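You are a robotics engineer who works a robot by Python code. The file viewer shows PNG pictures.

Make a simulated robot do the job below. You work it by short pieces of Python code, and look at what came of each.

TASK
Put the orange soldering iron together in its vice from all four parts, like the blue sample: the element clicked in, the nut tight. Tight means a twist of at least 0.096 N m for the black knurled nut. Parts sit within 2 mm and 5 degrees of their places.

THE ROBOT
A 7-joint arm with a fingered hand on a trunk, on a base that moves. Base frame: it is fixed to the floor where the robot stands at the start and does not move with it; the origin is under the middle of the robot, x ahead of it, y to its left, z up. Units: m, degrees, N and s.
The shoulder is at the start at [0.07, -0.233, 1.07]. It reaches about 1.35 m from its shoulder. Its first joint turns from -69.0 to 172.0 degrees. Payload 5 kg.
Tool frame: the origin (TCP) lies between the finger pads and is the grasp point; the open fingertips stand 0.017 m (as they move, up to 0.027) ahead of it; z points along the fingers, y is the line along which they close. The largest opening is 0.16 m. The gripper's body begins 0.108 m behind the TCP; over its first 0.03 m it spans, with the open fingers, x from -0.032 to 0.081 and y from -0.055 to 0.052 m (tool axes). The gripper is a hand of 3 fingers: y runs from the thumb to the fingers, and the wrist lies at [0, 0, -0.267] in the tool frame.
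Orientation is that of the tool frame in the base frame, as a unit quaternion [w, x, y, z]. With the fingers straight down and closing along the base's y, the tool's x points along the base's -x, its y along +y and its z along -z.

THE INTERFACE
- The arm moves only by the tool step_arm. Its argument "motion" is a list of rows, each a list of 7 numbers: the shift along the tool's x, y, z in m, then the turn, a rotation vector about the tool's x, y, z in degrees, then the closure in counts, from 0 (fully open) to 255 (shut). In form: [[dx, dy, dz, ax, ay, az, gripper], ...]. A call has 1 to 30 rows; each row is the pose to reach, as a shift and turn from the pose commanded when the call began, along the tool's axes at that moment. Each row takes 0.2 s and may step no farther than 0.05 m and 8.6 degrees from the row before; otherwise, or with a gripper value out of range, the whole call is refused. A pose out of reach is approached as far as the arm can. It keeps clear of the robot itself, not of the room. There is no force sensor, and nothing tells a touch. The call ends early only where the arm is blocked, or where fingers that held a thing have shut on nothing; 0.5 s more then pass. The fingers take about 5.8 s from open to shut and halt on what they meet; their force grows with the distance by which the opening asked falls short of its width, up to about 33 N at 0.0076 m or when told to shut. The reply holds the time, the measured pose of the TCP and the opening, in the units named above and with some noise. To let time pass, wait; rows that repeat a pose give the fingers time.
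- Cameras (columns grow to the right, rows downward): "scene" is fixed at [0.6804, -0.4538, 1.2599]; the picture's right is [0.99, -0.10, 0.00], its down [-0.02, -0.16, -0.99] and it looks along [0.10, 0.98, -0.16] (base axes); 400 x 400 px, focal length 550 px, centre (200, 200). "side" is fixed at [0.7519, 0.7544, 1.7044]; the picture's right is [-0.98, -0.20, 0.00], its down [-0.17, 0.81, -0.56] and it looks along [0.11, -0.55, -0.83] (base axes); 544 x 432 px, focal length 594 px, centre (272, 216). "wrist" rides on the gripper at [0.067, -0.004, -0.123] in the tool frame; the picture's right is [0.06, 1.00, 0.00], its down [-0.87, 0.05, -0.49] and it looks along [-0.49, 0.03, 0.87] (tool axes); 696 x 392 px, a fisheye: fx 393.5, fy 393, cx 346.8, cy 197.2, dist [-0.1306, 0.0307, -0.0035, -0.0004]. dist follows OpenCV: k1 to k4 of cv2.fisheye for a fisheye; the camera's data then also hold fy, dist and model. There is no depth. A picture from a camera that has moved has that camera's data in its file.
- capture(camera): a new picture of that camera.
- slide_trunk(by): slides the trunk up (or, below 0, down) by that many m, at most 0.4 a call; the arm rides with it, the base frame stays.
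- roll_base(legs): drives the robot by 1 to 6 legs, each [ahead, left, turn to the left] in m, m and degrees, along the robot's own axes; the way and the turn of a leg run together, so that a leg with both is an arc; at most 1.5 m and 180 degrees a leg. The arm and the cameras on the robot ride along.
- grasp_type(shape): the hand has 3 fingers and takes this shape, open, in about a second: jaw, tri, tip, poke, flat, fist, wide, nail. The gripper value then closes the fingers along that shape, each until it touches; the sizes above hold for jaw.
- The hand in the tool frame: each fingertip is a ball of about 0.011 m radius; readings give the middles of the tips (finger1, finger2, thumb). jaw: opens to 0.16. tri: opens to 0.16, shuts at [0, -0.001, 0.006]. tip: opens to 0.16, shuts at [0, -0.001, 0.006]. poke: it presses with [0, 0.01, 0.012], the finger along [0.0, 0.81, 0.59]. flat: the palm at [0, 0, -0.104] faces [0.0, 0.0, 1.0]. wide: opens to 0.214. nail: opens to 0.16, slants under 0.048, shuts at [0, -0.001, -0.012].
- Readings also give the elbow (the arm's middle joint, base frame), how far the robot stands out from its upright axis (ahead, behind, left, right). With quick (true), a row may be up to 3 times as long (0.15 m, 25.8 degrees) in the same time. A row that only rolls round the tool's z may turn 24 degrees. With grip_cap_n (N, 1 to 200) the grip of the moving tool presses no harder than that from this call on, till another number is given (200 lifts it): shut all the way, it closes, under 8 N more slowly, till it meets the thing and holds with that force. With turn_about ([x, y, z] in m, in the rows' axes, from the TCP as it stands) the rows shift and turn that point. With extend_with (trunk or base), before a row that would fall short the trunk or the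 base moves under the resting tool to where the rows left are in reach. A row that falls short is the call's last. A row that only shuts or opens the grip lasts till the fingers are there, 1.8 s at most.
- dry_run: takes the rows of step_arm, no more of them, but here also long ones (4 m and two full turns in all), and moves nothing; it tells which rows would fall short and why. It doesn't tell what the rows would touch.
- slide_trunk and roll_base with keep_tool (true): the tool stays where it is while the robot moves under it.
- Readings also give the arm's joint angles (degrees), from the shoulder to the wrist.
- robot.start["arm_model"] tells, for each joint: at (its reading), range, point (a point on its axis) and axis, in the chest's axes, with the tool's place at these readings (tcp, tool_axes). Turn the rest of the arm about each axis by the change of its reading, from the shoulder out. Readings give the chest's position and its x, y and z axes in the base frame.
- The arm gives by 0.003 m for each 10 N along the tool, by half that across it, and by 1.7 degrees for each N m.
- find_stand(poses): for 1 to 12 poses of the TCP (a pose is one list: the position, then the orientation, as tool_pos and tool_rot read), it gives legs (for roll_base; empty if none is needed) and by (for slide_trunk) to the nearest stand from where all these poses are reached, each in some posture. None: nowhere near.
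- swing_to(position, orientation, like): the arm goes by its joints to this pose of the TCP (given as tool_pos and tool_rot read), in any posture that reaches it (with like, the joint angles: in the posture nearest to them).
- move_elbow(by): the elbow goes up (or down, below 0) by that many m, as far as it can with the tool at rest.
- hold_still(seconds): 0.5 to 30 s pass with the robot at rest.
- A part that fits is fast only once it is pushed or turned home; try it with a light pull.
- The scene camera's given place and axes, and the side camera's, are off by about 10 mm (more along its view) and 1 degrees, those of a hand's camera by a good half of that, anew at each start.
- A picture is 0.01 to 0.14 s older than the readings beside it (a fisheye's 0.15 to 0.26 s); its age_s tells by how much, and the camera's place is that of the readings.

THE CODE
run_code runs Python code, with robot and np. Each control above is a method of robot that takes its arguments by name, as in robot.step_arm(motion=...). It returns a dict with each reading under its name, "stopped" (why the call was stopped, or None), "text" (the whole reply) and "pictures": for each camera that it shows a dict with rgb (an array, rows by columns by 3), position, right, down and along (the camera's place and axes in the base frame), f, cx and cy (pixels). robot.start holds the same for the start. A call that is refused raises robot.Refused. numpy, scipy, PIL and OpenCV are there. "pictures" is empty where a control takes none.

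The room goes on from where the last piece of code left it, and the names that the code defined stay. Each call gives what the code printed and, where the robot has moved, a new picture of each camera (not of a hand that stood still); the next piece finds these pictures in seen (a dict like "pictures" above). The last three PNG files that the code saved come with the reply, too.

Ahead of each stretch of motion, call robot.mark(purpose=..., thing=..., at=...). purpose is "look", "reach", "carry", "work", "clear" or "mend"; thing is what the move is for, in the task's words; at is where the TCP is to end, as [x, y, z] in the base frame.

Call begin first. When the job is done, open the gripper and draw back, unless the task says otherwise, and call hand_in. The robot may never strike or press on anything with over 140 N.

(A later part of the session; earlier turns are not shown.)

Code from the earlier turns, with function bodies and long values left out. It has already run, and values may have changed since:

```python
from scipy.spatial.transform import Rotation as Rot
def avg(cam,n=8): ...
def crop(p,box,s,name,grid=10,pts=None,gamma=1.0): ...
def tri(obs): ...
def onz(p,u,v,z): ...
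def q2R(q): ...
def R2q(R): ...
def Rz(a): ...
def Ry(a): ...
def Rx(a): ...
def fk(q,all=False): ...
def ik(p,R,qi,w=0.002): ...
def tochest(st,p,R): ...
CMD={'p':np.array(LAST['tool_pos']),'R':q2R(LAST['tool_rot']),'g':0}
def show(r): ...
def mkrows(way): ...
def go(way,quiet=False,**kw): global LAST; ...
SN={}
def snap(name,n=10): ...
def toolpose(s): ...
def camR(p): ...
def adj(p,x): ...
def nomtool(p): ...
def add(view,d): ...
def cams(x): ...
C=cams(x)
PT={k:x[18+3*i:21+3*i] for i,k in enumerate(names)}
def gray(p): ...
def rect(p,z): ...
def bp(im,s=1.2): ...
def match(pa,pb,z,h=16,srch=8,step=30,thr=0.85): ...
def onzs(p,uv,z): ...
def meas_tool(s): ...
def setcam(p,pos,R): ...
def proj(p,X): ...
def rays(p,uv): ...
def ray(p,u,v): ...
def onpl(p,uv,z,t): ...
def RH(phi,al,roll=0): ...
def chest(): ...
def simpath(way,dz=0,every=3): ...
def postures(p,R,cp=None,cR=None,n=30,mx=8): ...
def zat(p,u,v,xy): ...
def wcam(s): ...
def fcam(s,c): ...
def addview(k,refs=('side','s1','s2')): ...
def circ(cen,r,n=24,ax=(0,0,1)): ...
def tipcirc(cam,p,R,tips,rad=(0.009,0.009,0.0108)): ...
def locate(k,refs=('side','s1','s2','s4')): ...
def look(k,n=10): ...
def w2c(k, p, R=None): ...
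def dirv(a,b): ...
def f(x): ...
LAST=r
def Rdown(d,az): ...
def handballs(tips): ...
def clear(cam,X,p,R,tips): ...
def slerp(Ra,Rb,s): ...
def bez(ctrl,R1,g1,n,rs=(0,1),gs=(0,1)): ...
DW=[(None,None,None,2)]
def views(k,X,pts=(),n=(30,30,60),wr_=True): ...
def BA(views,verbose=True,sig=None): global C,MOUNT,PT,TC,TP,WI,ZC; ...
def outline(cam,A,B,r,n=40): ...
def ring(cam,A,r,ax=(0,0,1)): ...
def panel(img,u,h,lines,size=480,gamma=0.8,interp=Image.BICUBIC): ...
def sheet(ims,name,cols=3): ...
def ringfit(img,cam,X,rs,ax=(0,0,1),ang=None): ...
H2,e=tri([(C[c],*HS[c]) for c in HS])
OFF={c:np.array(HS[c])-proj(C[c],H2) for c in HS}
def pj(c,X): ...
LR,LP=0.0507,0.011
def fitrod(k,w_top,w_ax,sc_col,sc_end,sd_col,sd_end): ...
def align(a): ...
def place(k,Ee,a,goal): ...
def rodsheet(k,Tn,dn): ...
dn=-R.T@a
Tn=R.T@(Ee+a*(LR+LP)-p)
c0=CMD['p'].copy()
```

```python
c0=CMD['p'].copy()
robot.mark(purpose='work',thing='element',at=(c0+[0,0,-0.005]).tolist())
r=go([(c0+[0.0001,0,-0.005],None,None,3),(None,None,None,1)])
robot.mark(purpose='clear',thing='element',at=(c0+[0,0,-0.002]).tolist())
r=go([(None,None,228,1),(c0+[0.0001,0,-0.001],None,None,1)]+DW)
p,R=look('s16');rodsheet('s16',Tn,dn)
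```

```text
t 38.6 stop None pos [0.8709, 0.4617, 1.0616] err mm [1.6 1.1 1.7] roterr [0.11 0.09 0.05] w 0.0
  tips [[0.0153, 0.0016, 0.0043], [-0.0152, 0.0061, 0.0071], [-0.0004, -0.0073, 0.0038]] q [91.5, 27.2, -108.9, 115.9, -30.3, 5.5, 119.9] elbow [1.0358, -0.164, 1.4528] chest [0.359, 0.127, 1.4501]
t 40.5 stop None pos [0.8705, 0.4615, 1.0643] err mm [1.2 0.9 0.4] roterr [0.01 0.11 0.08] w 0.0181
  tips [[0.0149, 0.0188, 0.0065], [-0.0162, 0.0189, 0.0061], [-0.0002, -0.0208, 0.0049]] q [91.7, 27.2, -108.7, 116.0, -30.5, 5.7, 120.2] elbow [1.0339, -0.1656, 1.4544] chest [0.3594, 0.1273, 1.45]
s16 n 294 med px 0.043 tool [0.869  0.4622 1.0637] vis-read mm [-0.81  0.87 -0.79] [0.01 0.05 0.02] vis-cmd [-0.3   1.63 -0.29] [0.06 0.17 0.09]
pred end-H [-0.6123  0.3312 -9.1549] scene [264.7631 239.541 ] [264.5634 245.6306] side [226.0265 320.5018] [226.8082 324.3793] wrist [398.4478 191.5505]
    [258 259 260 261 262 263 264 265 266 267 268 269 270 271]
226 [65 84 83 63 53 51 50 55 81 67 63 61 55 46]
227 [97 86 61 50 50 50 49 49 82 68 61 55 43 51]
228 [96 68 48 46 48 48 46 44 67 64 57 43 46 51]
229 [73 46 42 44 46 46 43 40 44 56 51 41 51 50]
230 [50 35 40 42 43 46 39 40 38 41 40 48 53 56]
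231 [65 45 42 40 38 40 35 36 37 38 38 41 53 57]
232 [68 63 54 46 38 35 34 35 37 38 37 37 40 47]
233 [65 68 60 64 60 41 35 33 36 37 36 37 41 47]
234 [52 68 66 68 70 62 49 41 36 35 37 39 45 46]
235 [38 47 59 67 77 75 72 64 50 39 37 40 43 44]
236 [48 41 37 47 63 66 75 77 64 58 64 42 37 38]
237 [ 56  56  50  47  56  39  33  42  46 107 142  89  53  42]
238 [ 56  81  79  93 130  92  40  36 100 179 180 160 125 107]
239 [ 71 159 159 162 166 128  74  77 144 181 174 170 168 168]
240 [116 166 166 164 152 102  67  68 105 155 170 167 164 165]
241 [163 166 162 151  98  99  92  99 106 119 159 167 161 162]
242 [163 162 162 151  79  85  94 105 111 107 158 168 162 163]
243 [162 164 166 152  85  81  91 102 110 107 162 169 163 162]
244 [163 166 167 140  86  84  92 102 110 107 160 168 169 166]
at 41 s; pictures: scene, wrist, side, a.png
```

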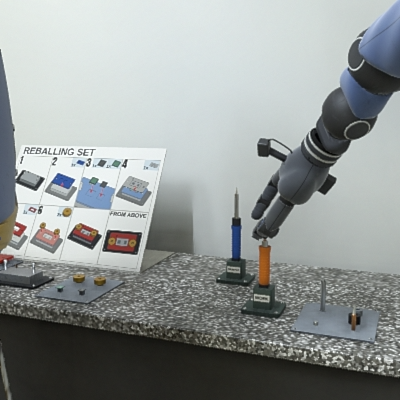

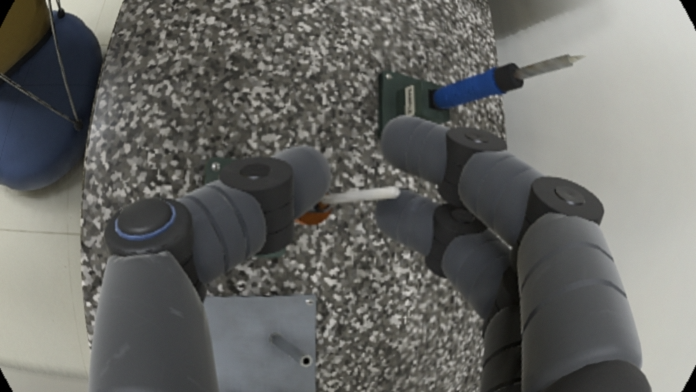

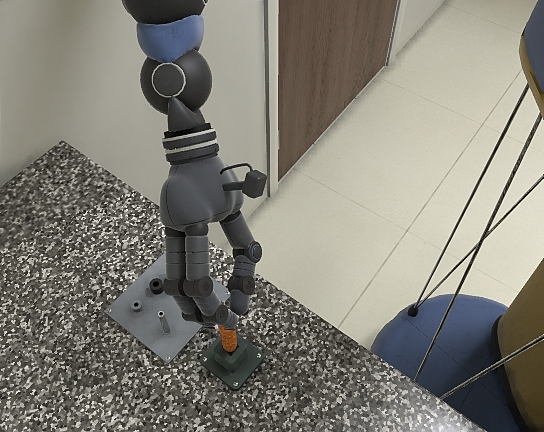

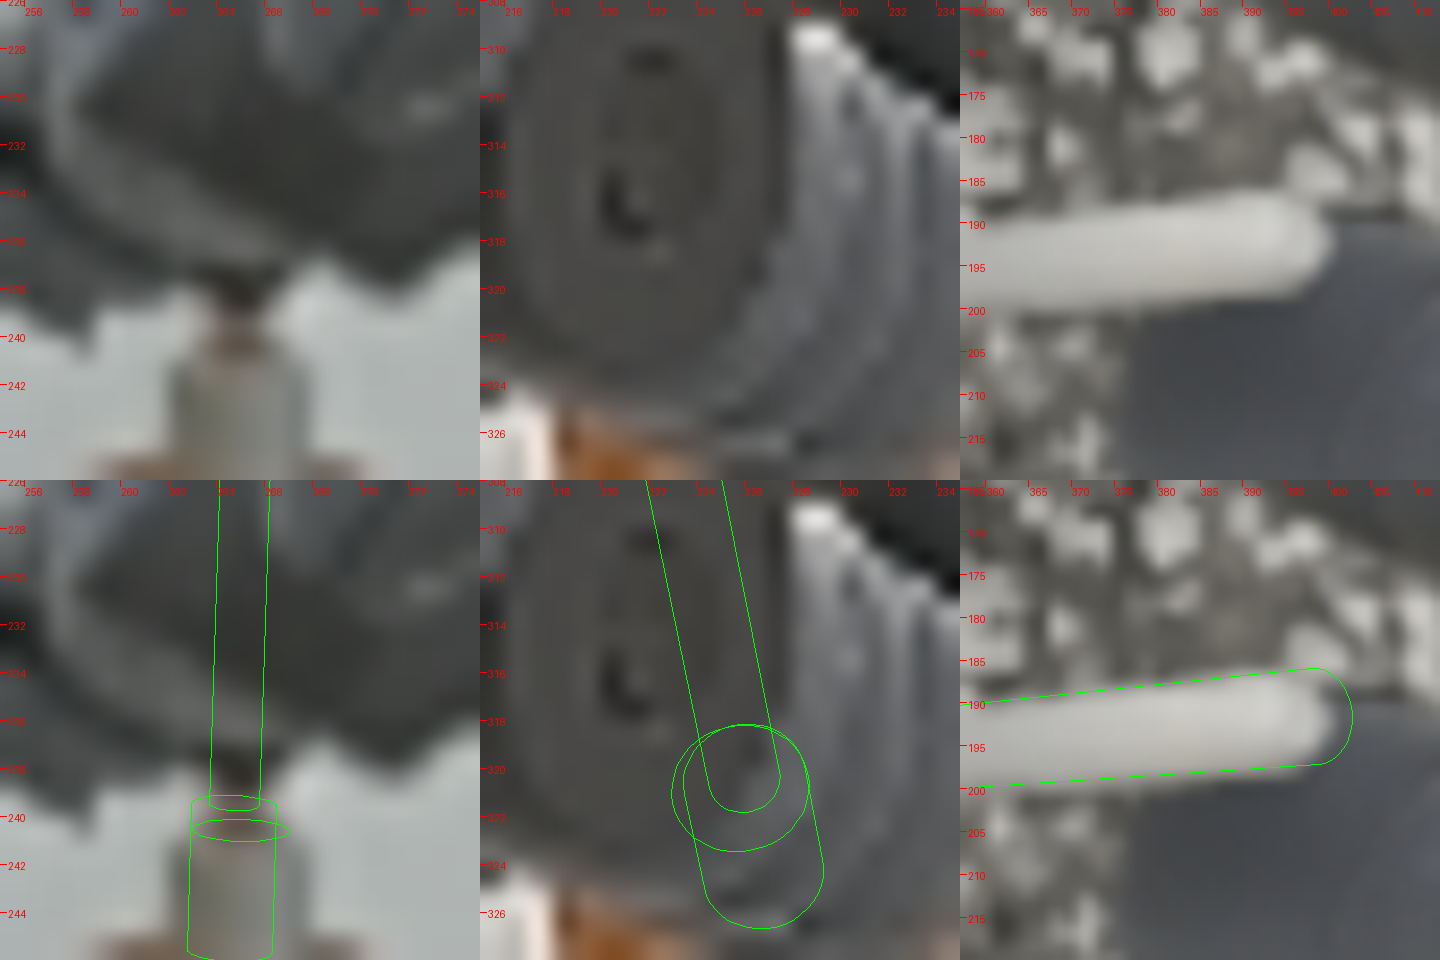

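```python
def handballs(tips):
    B=[]
    for t,rr,sg in zip(tips,(0.0104,0.0104,0.012),(1,1,-1)):
        t=np.array(t);ch=[t,t+[0,sg*0.013,-0.022],t+[0,sg*0.038,-0.055],np.array([t[0],sg*0.035,-0.11])]
        for a,b in zip(ch[:-1],ch[1:]):
            for u in np.linspace(0,1,6): B.append((a+(b-a)*u,rr+0.002*(a is not t)))
        B.append((t+[0,0.0,0.008],0.007))
    for z in (-0.15,-0.18,-0.22,-0.267): B.append((np.array([0,0,z]),0.048))
    B.append((np.array([0.075,0,-0.135]),0.02))
    return np.array([b for b,_ in B]),np.array([r for _,r in B])
def tipsat(g):
    w=0.16*(1-g/255)/2;return [[0.015,0.0105+w,0.006],[-0.015,0.0105+w,0.006],[0,-0.012-w,0.0048]]
ZP=np.mean([PT[k][2] for k in('c1','c2','c3','c4')]);ZH=H2[2]
OB={'rod':(H2[:2],0.002,ZH+0.052),'handle':(H2[:2],0.011,ZH-0.009),'nut':(PT['nut_top'][:2],0.0103,PT['nut_top'][2]),'sleeve':(PT['sl_top'][:2],0.005,PT['sl_top'][2]),'tip':(PT['tip_top'][:2],0.0033,PT['tip_top'][2]),'holder':(PT['el_col'][:2],0.008,ZP+0.01),'blue':(np.array([0.848,0.638]),0.011,1.11),'plate':(np.array([0.99,0.4]),0.3,ZP)}
def clr(p,R,tips):
    B,rr=handballs(tips);W=p+B@R.T;out={}
    for k,(c,r0,zt) in OB.items():
        dh=np.maximum(np.linalg.norm(W[:,:2]-c,axis=1)-r0,0);dv=np.maximum(W[:,2]-zt,0);out[k]=float((np.hypot(dh,dv)-rr).min()*1000)
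    return out
def pathclr(way,k):
    rows,_=mkrows(way);off=TP[k][0]-SN[k]['cmd']['p'];m={}
    for i,rw in enumerate(rows):
        p=CMD['p']+CMD['R']@rw[:3]+off;R=CMD['R']@Rot.from_rotvec(rw[3:6],degrees=True).as_matrix()
        for a,v in clr(p,R,tipsat(rw[6])).items():
            if v<m.get(a,(1e9,))[0]: m[a]=(round(v,1),i)
    print(m)
def pinch(rad,beta,Rf=0.0094,Rt=0.011):
    D=Rf+Rt+2*rad;dy=np.sqrt(D*D-0.015**2-0.0016**2);w=(dy-0.0224)/2
    th=np.array([0,-0.012-w,0.0042]);f1=np.array([0.015,0.0104+w,0.0058]);u=(f1-th)/D
    d0=np.array([0,0,1.])-u*u[2];d0/=np.linalg.norm(d0);e=np.cross(u,d0)
    return th+u*(Rt+rad),np.cos(np.radians(beta))*d0+np.sin(np.radians(beta))*e,u
Pt,dt,ut=pinch(0.0033,30);print(Pt,dt,ut,ZP)
Rt_=Rdown(dt,52);Gt=np.r_[PT['tip_top'][:2],ZP+0.021];pg=Gt-Rt_@Pt
print(clr(pg,Rt_,tipsat(234)),clr(pg,Rt_,[[0.015,0.0105,0.006],[-0.015,0.003,0.005],[0,-0.012,0.0048]]))
pc,Rc=w2c('s16',pg,Rt_)
up=CMD['p']+[0,0,0.055]
def bez2(p0,R0,g0,ctrl,R1,g1,n,rs=(0,1),gs=(0,1),ease=(1,1)):
    from math import comb
    P=[np.array(p0)]+[np.array(c,float) for c in ctrl];m=len(P)-1;way=[]
    for i in range(1,n+1):
        t=i/n;v0=0.3 if ease[0] else 1;v1=0.3 if ease[1] else 1
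        s=(t**3-2*t*t+t)*v0+(3*t*t-2*t**3)+(t**3-t*t)*v1
        pp=sum(comb(m,k)*s**k*(1-s)**(m-k)*P[k] for k in range(m+1))
        a=np.clip((t-rs[0])/(rs[1]-rs[0]),0,1);a=0.5*a+0.5*(3*a*a-2*a**3);b=np.clip((t-gs[0])/(gs[1]-gs[0]),0,1)
        way.append((pp,slerp(R0,R1,a),g0+(g1-g0)*b,1))
    return way
way=[(CMD['p']+[0,0,0.008],None,None,1),(up,None,None,3)]+bez2(up,CMD['R'],228,[up+[0,0,0.04],np.r_[pc[:2],1.14],pc+[0,0,0.04]],Rc,232,18,rs=(0.1,0.95))
pathclr(way,'s16');simpath(way+[(pc,None,None,3)]);print(robot.dry_run(motion=mkrows(way+[(pc,None,None,3)])[0])['text'])
```

```text
[ 0.0079 -0.0001  0.005 ] [ 0.3869 -0.3209  0.8645] [0.5556 0.8294 0.0593] 0.9088992846260466
{'rod': 106.3731160827549, 'handle': 97.3731160827549, 'nut': 4.213319775811227, 'sleeve': 49.817441911355445, 'tip': 4.617415975522291, 'holder': 31.742979427735545, 'blue': 259.6157626643664, 'plate': 4.449927786667646} {'rod': 111.83451733051552, 'handle': 102.83451733051554, 'nut': 6.002627925845597, 'sleeve': 55.07393862856399, 'tip': -1.0294846349748061, 'holder': 41.76461088589617, 'blue': 265.8084311293028, 'plate': 6.5641238594118585}
{'rod': (5.6, 1), 'handle': (21.9, 0), 'nut': (34.6, 21), 'sleeve': (59.6, 21), 'tip': (10.9, 21), 'holder': (60.1, 21), 'blue': (132.9, 2), 'plate': (44.3, 21)}
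2 [  94.   28. -107.  117.  -32.    7.  123.] 0.0 elbow [ 1.04 -0.17  1.48] j5 [0.97 0.23 1.36] wrist [0.95 0.3  1.29]
5 [  96.   28. -106.  118.  -33.    8.  124.] 0.0 elbow [ 1.04 -0.18  1.49] j5 [0.97 0.23 1.39] wrist [0.96 0.29 1.32]
8 [ 100.   27. -107.  119.  -36.    6.  121.] 0.0 elbow [ 1.03 -0.17  1.53] j5 [0.96 0.24 1.42] wrist [0.95 0.29 1.34]
11 [ 104.   27. -110.  120.  -40.    1.  114.] 0.0 elbow [ 1.03 -0.17  1.57] j5 [0.96 0.23 1.44] wrist [0.95 0.28 1.36]
14 [ 106.   28. -115.  121.  -43.   -7.  104.] 0.0 elbow [ 1.02 -0.17  1.58] j5 [0.96 0.22 1.42] wrist [0.95 0.26 1.34]
17 [ 104.   26. -120.  122.  -42.  -20.   95.] 0.0 elbow [ 1.03 -0.16  1.56] j5 [0.95 0.21 1.37] wrist [0.94 0.24 1.28]
20 [ 101.   24. -124.  121.  -41.  -30.   89.] 0.0 elbow [ 1.04 -0.14  1.52] j5 [0.94 0.22 1.31] wrist [0.92 0.24 1.22]
23 [  97.   23. -125.  119.  -38.  -33.   86.] 0.0 elbow [ 1.04 -0.13  1.5 ] j5 [0.94 0.22 1.27] wrist [0.92 0.24 1.18]
24 [  96.   23. -126.  118.  -37.  -33.   85.] 0.0 elbow [ 1.04 -0.13  1.48] j5 [0.94 0.21 1.25] wrist [0.92 0.24 1.17]
every row is in reach
fingertips at the last pose, as now bent (base frame): [[0.988, 0.367, 0.933], [1.016, 0.371, 0.945], [1.013, 0.332, 0.927]]
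at 41 s; pictures: scene, wrist, side
```

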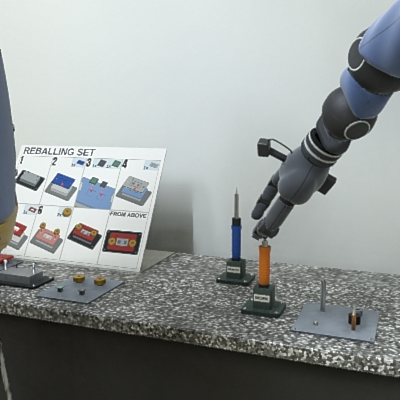

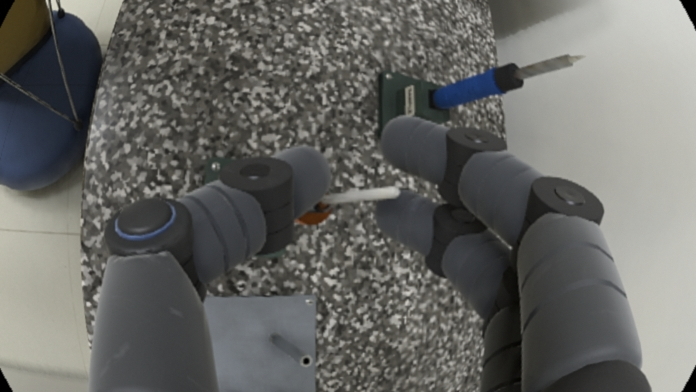

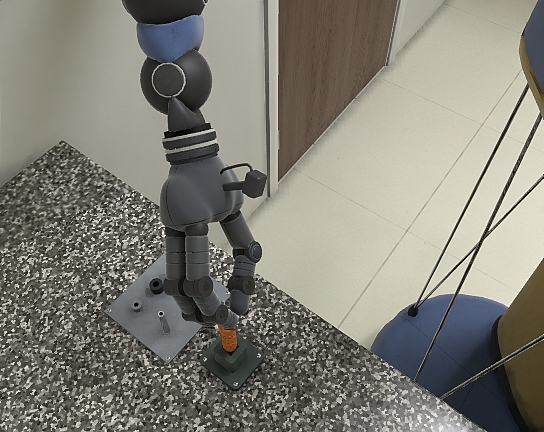

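```python
robot.mark(purpose='reach',thing='tip',at=(pg+[0,0,0.03]).tolist())
way=[(CMD['p']+[0,0,0.008],None,None,1),(up,None,None,3)]+bez2(up,CMD['R'],228,[up+[0,0,0.04],np.r_[pc[:2],1.14],pc+[0,0,0.03]],Rc,233,17,rs=(0.1,0.9),gs=(0,0.3))+DW
pathclr(way,'s16')
r=go(way)
p,R=look('s17');s=SN['s17']
Tb=PT['tip_bot'];Ttop=PT['tip_top']
ims=[panel(s['scene'],pj('scene',H2+[0,0,0.022]),24,[]),panel(s['side'],pj('side',H2+[0,0,0.022]),20,[]),panel(s['wrist'],proj(C['s17'],Tb+[0,0,0.02]),50,[outline(C['s17'],Tb,Tb+[0,0,0.026],0.0033),proj(C['s17'],np.array([Tb,Ttop]))]),
panel(s['scene'],pj('scene',H2+[0,0,0.022]),24,[outline(C['scene'],H2,H2+[0,0,LR],0.0018)+OFF['scene']]),panel(s['side'],pj('side',H2+[0,0,0.022]),20,[outline(C['side'],H2,H2+[0,0,LR],0.0018)+OFF['side']]),panel(s['wrist'],proj(C['s17'],Tb+[0,0,0.02]),50,[])]
sheet(ims,'a.png')
```

```text
{'rod': (5.6, 1), 'handle': (21.9, 0), 'nut': (25.0, 20), 'sleeve': (56.6, 20), 'tip': (5.7, 20), 'holder': (51.8, 22), 'blue': (132.9, 2), 'plate': (34.4, 22)}
t 45.2 stop None pos [1.0053, 0.3496, 0.9682] err mm [0.7 1.5 0.5] roterr [-0.13  0.07  0.08] w 0.0126
  tips [[0.0155, 0.0177, 0.0058], [-0.0145, 0.0174, 0.007], [-0.0001, -0.0187, 0.0057]] q [99.1, 23.1, -124.5, 120.2, -39.6, -31.7, 88.2] elbow [1.0366, -0.1313, 1.5107] chest [0.3599, 0.1271, 1.4487]
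s17 n 372 med px 0.048 tool [1.006  0.3485 0.9675] vis-read mm [ 0.69 -1.03  0.19] [0.01 0.04 0.04] vis-cmd [ 1.43  0.36 -0.14] [-0.11  0.18  0.15]
at 45 s; pictures: scene, wrist, side, a.png
```

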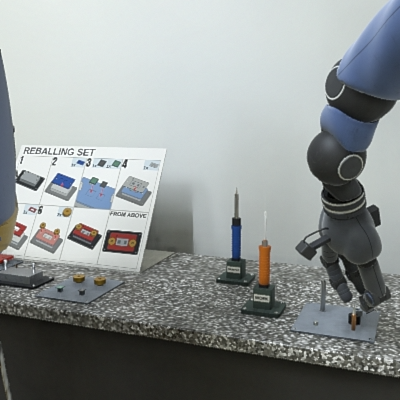

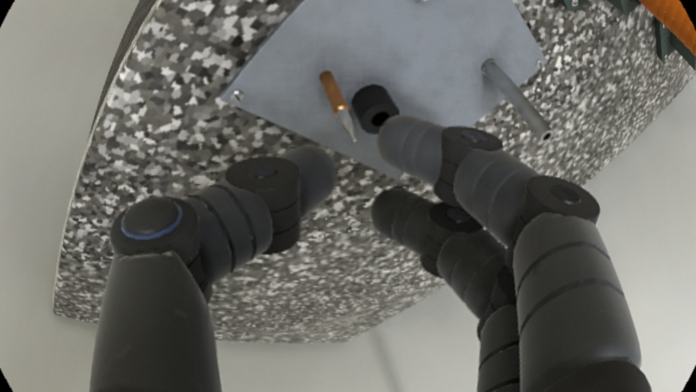

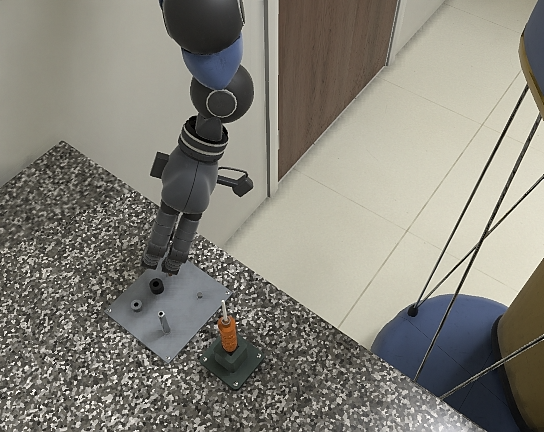

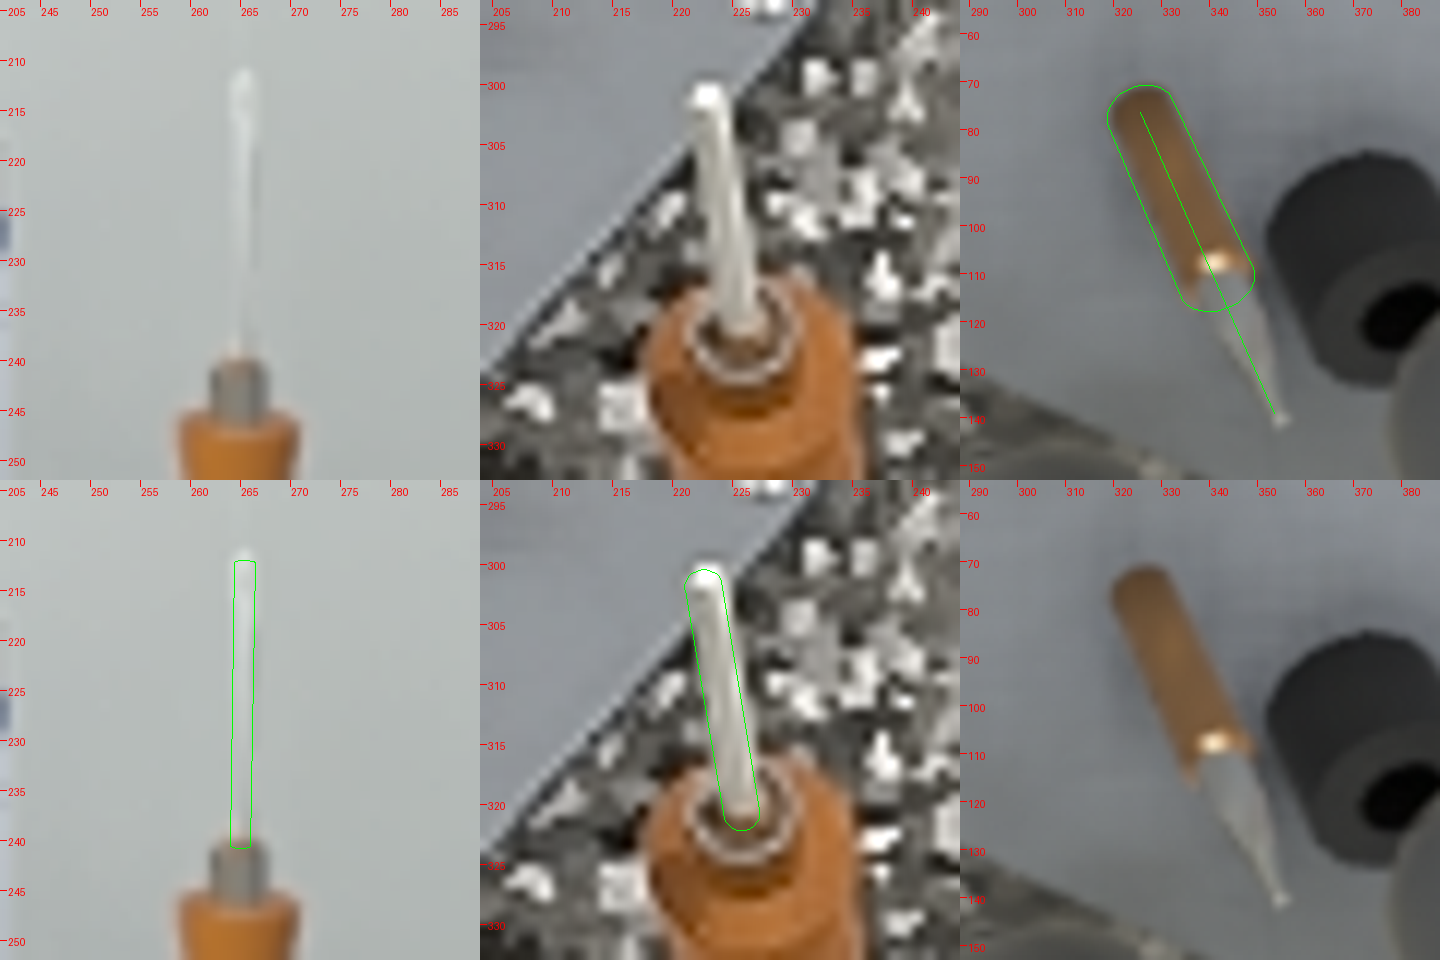

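```python
ims=[]
for k in ['s8','s10','s16']:
    c=C[k];Bx=np.array([0.848,0.638])
    ims+= [panel(SN[k]['wrist'],proj(c,np.r_[Bx,z]),24,[],gamma=.7) for z in (1.033,1.095)]
sheet([ims[i] for i in (0,2,4,1,3,5)],'a.png')
c=C['s17'];s=SN['s17']
sheet([panel(s['wrist'],proj(c,PT['sl_top']),20,[ring(c,PT['sl_top'],0.0045)]),panel(s['wrist'],proj(c,PT['sl_bot']),20,[ring(c,PT['sl_bot'],0.0055)]),panel(s['wrist'],proj(c,PT['nut_top']-[0,0,.008]),32,[outline(c,PT['nut_top'],PT['nut_top']-[0,0,0.016],0.0102),ring(c,PT['nut_top'],0.0048)],gamma=.6)],'b.png')
```

```text
at 45 s; pictures: a.png, b.png
```

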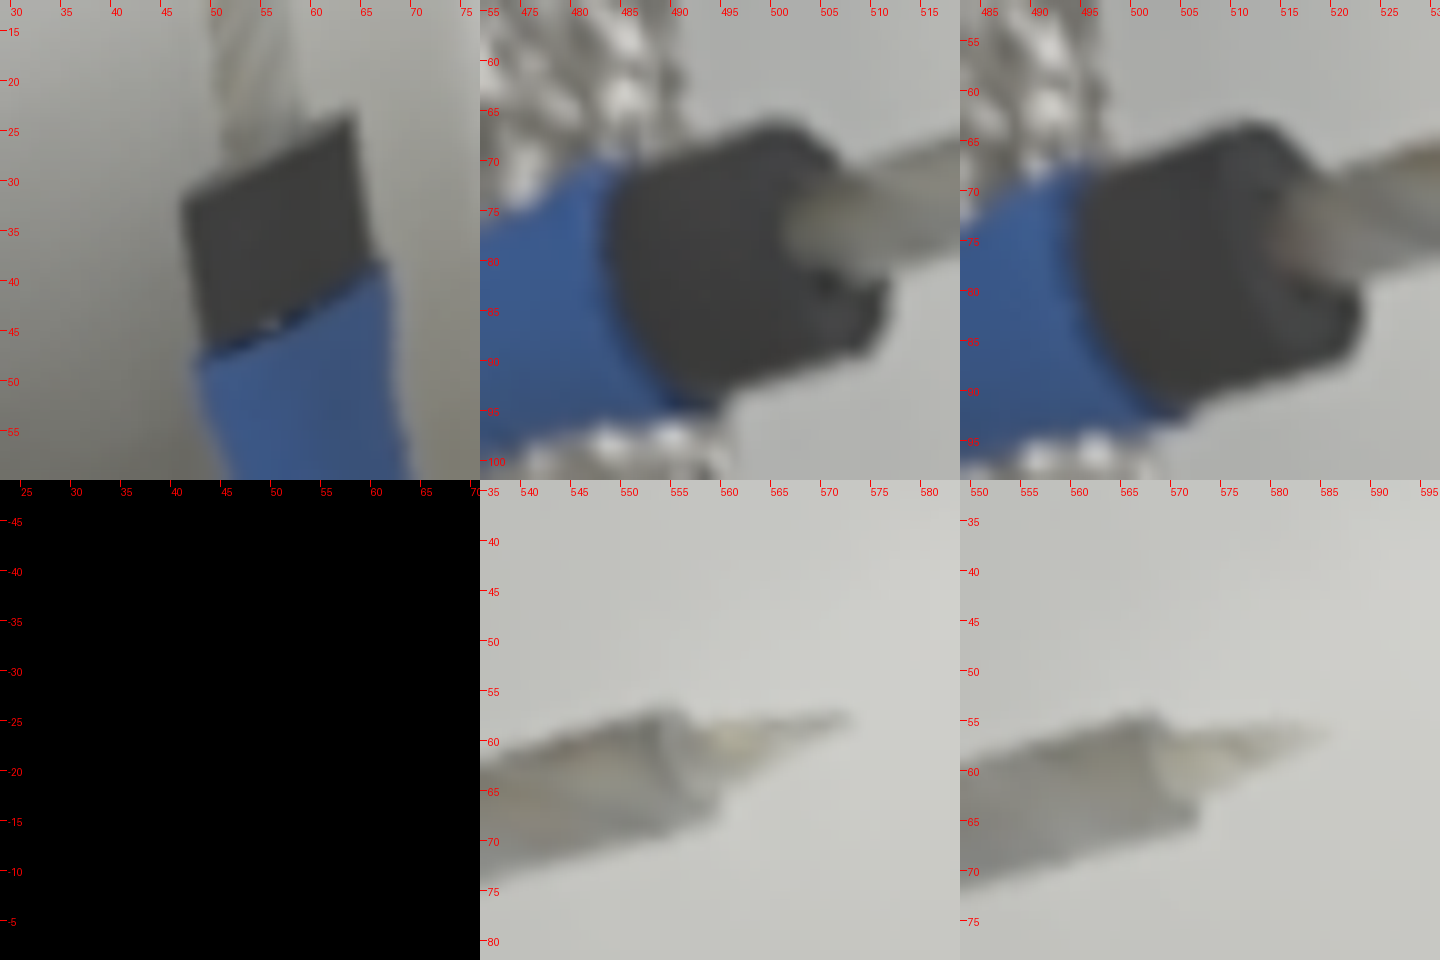

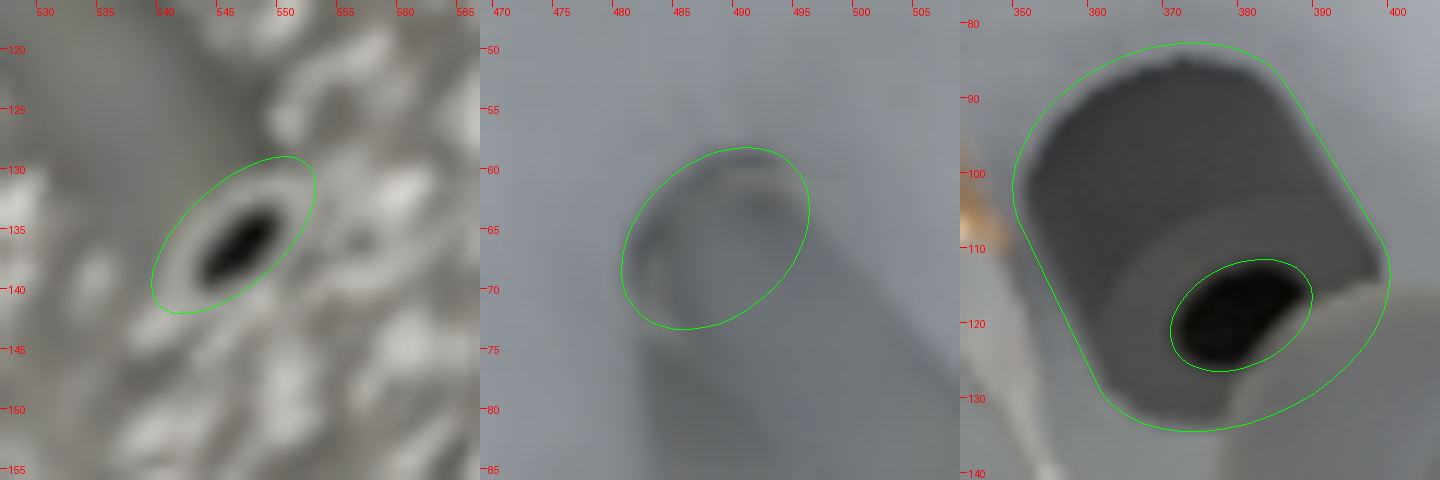

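```python
Bn,e=tri([(C['s8'],55.3,27.7),(C['s10'],505.2,78),(C['s16'],516.8,75.4),(C['scene'],236.6,217.8)]);print('nut top',Bn,e)
for nme,o in [('sl',[('s10',556.6,62.4),('s16',570.2,60.2),('scene',236.7,193.9)]),('apex',[('s10',573,57.7),('s16',586,56),('scene',236.6,186.5)]),('ht',[('s8',57.7,43),('scene',236.4,225.4)])]:
    print(nme,[zat(C[k],u,v,Bn[:2]) for k,u,v in o])
print('orange handle top',zat(C['scene'],265,245.9,H2[:2]),H2)
Ta,e=tri([(C['s17'],354.9,140.4),(C['s2'],283,42.7),(C['s5'],347.3,348),(C['side'],166.3,260.3)]);print(Ta,e)
Tb2=onz(C['s17'],326.1,76.9,ZP);print(Tb2,PT['tip_bot'])
Gt=np.r_[(Ta[:2]+Tb2[:2]+PT['tip_bot'][:2])/3,ZP+0.021];pg=Gt-Rt_@Pt
pc,Rc=w2c('s17',pg,Rt_);print((pc-CMD['p'])*1000)
robot.mark(purpose='reach',thing='tip',at=pg.tolist())
r=go([(pc+[0,0,0.02],Rc,None,2),(pc,None,None,4)]+DW)
p,R=look('s18');s=SN['s18'];print(R.T@(Gt-p)*1000,Pt*1000,clr(p,R,LAST['fingertips']))
crop(s['wrist'],(290,80,440,230),6,'a.png',pts=np.r_[tipcirc(C['s18'],p,R,s['r']['fingertips']),[proj(C['s18'],Gt)]],gamma=.7)
```

```text
nut top [0.8504 0.6411 1.0399] [array([ 0.2, -0.6]), array([-0.1, -0.2]), array([-0.2, -0. ]), array([-0. ,  0.2])]
sl [array([0.8503, 0.6411, 1.0894]), array([0.8505, 0.6411, 1.0899]), array([0.8502, 0.6411, 1.0904])]
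apex [array([0.8502, 0.6411, 1.1042]), array([0.8505, 0.6411, 1.1039]), array([0.8499, 0.6412, 1.1058])]
ht [array([0.8502, 0.641 , 1.0238]), array([0.8501, 0.6411, 1.0242])]
orange handle top [0.8744 0.4622 1.0242] [0.8739 0.4623 1.0337]
[0.9984 0.3508 0.9526] [array([-0.2, -0.5]), array([ 0.5, -0.2]), array([ 0.3, -0.3]), array([-0.2, -0.2])]
[0.9993 0.3513 0.9089] [0.9985 0.3506 0.9098]
[ -1.6341   1.5871 -30.1481]
t 46.9 stop None pos [1.0028, 0.3502, 0.9367] err mm [-0.2  0.5 -0.8] roterr [-0.3   0.08  0.14] w 0.0126
  tips [[0.0155, 0.0177, 0.0058], [-0.0145, 0.0174, 0.007], [-0.0001, -0.0187, 0.0057]] q [96.7, 22.5, -125.5, 118.7, -37.6, -33.3, 86.2] elbow [1.037, -0.1225, 1.4872] chest [0.3598, 0.1273, 1.4484]
s18 n 322 med px 0.047 tool [1.0038 0.3502 0.937 ] vis-read mm [ 1.09 -1.06  0.27] [0.03 0.09 0.01] vis-cmd [ 0.83  0.54 -0.54] [-0.26  0.2   0.19]
[ 7.257  -0.3136  4.8294] [ 7.9444 -0.1365  5.0474] {'rod': 104.8070374677894, 'handle': 95.8070374677894, 'nut': 3.1817418369686274, 'sleeve': 48.946502324428764, 'tip': 3.969469011229715, 'holder': 30.33404742766733, 'blue': 258.2031345444965, 'plate': 3.3043567301674965}
at 47 s; pictures: scene, wrist, side, a.png
```

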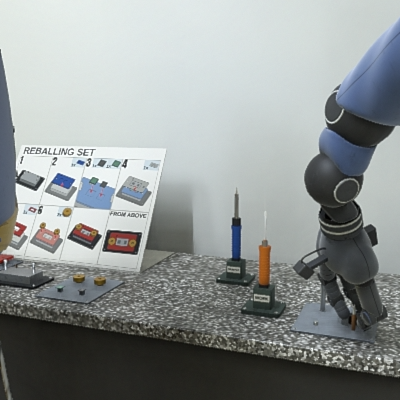

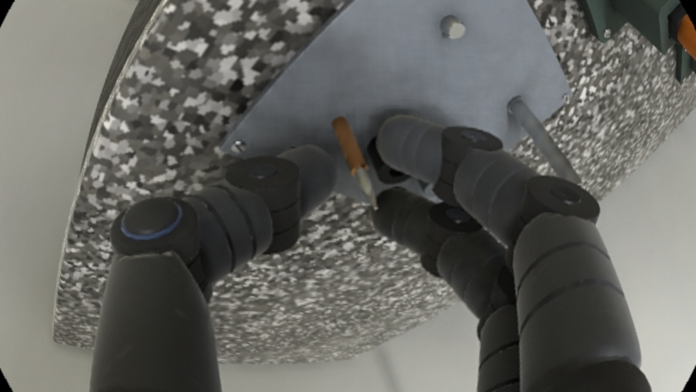

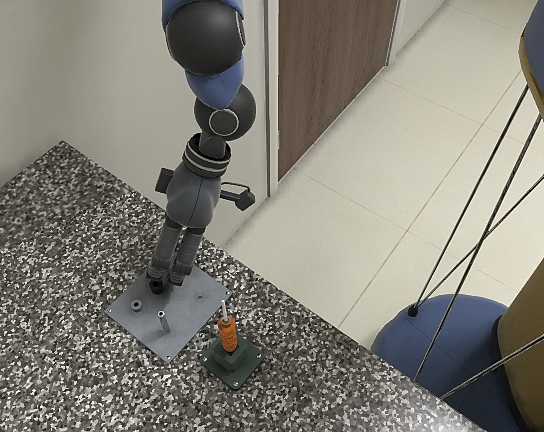

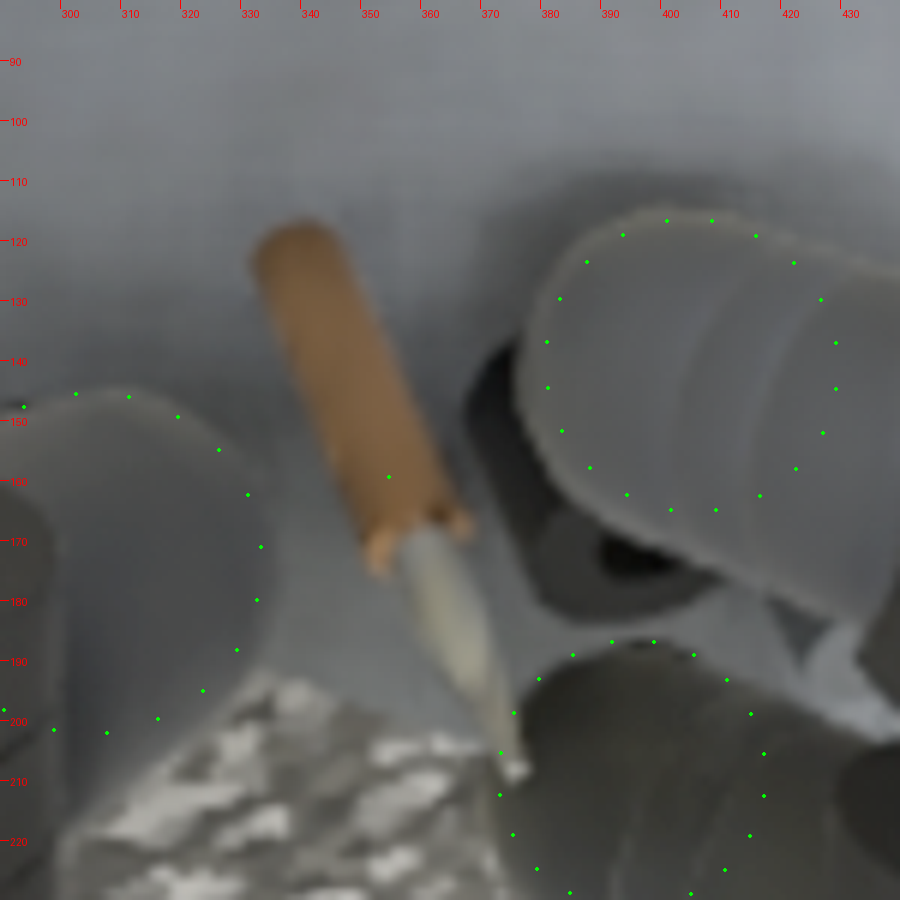

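```python
r=go([(None,None,255,1),(None,None,255,3)],grip_cap_n=7)
p,R=look('s19');s=SN['s19'];print(R.T@(Gt-p)*1000,clr(p,R,LAST['fingertips']))
Tb=np.r_[Gt[:2],ZP]
def tipsheet(k,A,a,name='a.png',cen=(355,160),h=60):
    c=C[k];L=[outline(c,A,A+a*0.026,0.00315),proj(c,np.array([A,A+a*0.0437]))]
    sheet([panel(SN[k]['wrist'],cen,h,[],size=720,gamma=.7),panel(SN[k]['wrist'],cen,h,L,size=720,gamma=.7)],name,2)
tipsheet('s19',Tb,np.array([0,0,1.]))
```

```text
t 48.5 stop None pos [1.0031, 0.35, 0.9369] err mm [ 0.1  0.3 -0.6] roterr [-0.3   0.08  0.14] w 0.0001
  tips [[0.0147, 0.0107, 0.0057], [-0.015, 0.0061, 0.005], [-0.0004, -0.0093, 0.0037]] q [96.7, 22.5, -125.5, 118.7, -37.6, -33.4, 86.2] elbow [1.037, -0.1225, 1.4872] chest [0.3598, 0.1272, 1.4484]
s19 n 282 med px 0.051 tool [1.0042 0.3499 0.9375] vis-read mm [ 1.18 -1.18  0.66] [0.07 0.05 0.  ] vis-cmd [1.19 0.26 0.01] [-0.23  0.15  0.18]
[ 7.7676 -0.1375  5.2964] {'rod': 111.50632588162857, 'handle': 102.50632588162857, 'nut': 5.274438679555965, 'sleeve': 54.835489664999095, 'tip': -3.155596775395935, 'holder': 39.402169604551176, 'blue': 265.41221647228565, 'plate': 7.501894617358402}
at 49 s; pictures: scene, wrist, side, a.png
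```

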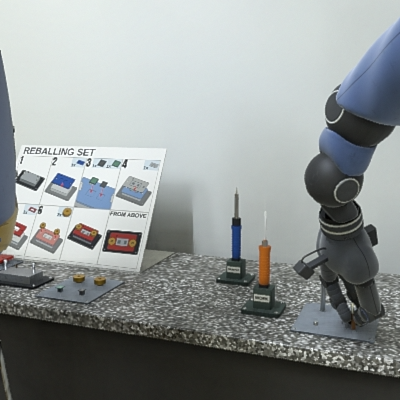

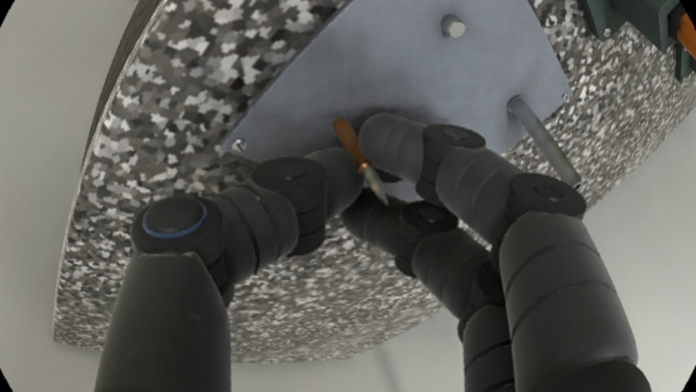

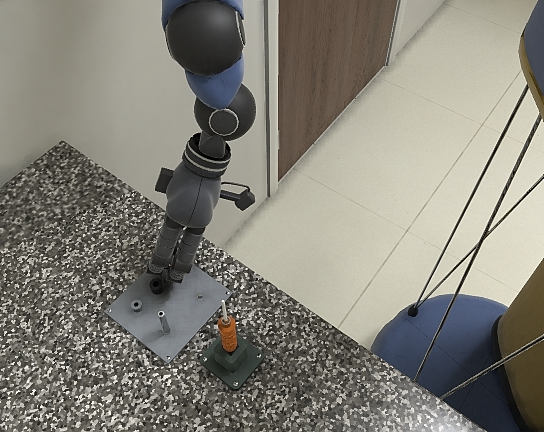

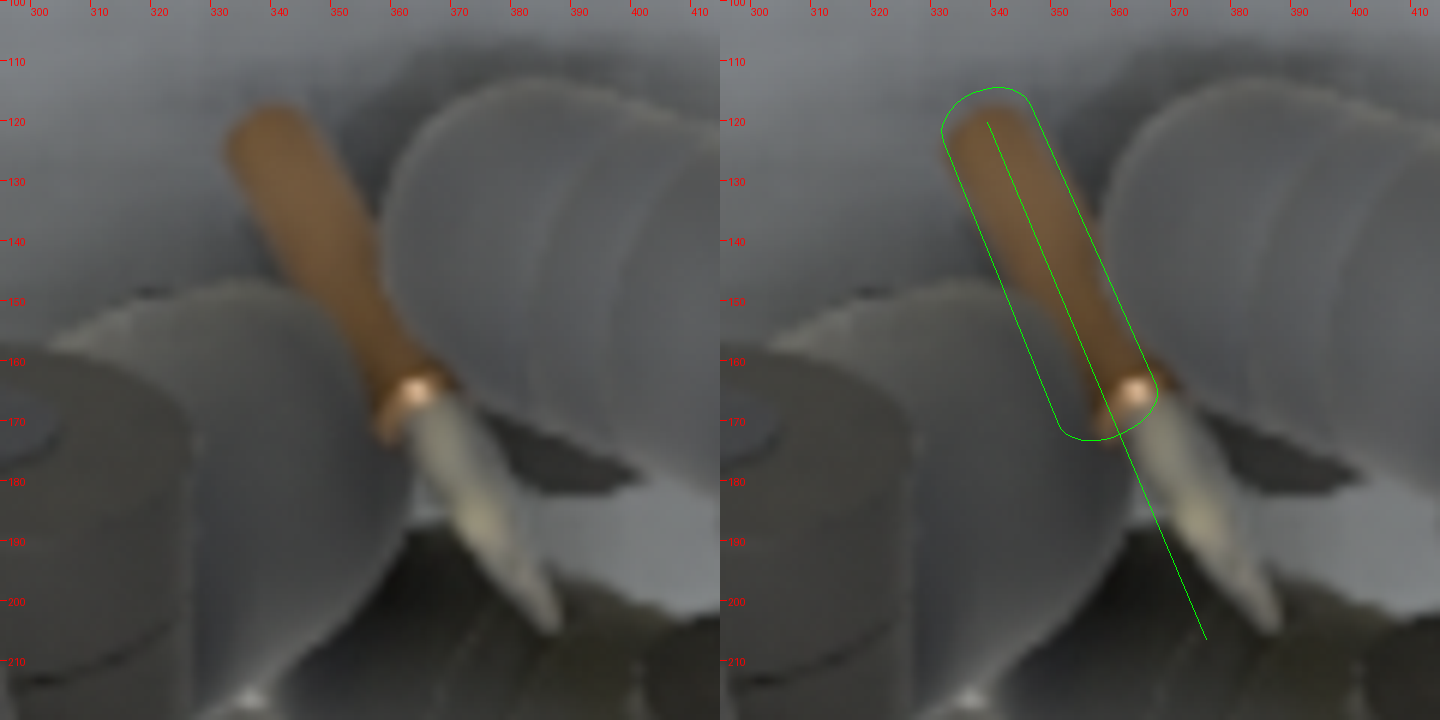

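```python
c0=CMD['p'].copy()
robot.mark(purpose='carry',thing='tip',at=(c0+[0,0,0.04]).tolist())
r=go([(c0+[0,0,0.012],None,None,3),(c0+[0,0,0.04],None,None,2)]+DW)
p,R=look('s20');p9,R9=TP['s19']
tipsheet('s20',p+R@R9.T@(Tb-p9),np.array([0,0,1.]))
u=p+R@Pt
sheet([panel(SN['s20']['scene'],proj(C['scene'],u-[0,0,.02]),30,[],size=720),panel(SN['s20']['wrist'],(325,70),40,[],size=720)],'b.png',2)
```

```text
t 50.1 stop None pos [1.0043, 0.3522, 0.9778] err mm [1.3 2.5 0.3] roterr [-0.3   0.08  0.14] w 0.0001
  tips [[0.0147, 0.0107, 0.0057], [-0.015, 0.0061, 0.005], [0.0004, -0.0081, 0.0037]] q [100.2, 22.8, -124.4, 120.7, -40.1, -31.2, 89.3] elbow [1.0339, -0.1241, 1.5198] chest [0.3598, 0.1273, 1.449]
s20 n 359 med px 0.046 tool [1.0037 0.3503 0.977 ] vis-read mm [-0.51 -1.79 -0.48] [0.15 0.   0.07] vis-cmd [ 0.75  0.62 -0.56] [-0.11  0.13  0.23]
at 50 s; pictures: scene, wrist, side, a.png, b.png
```

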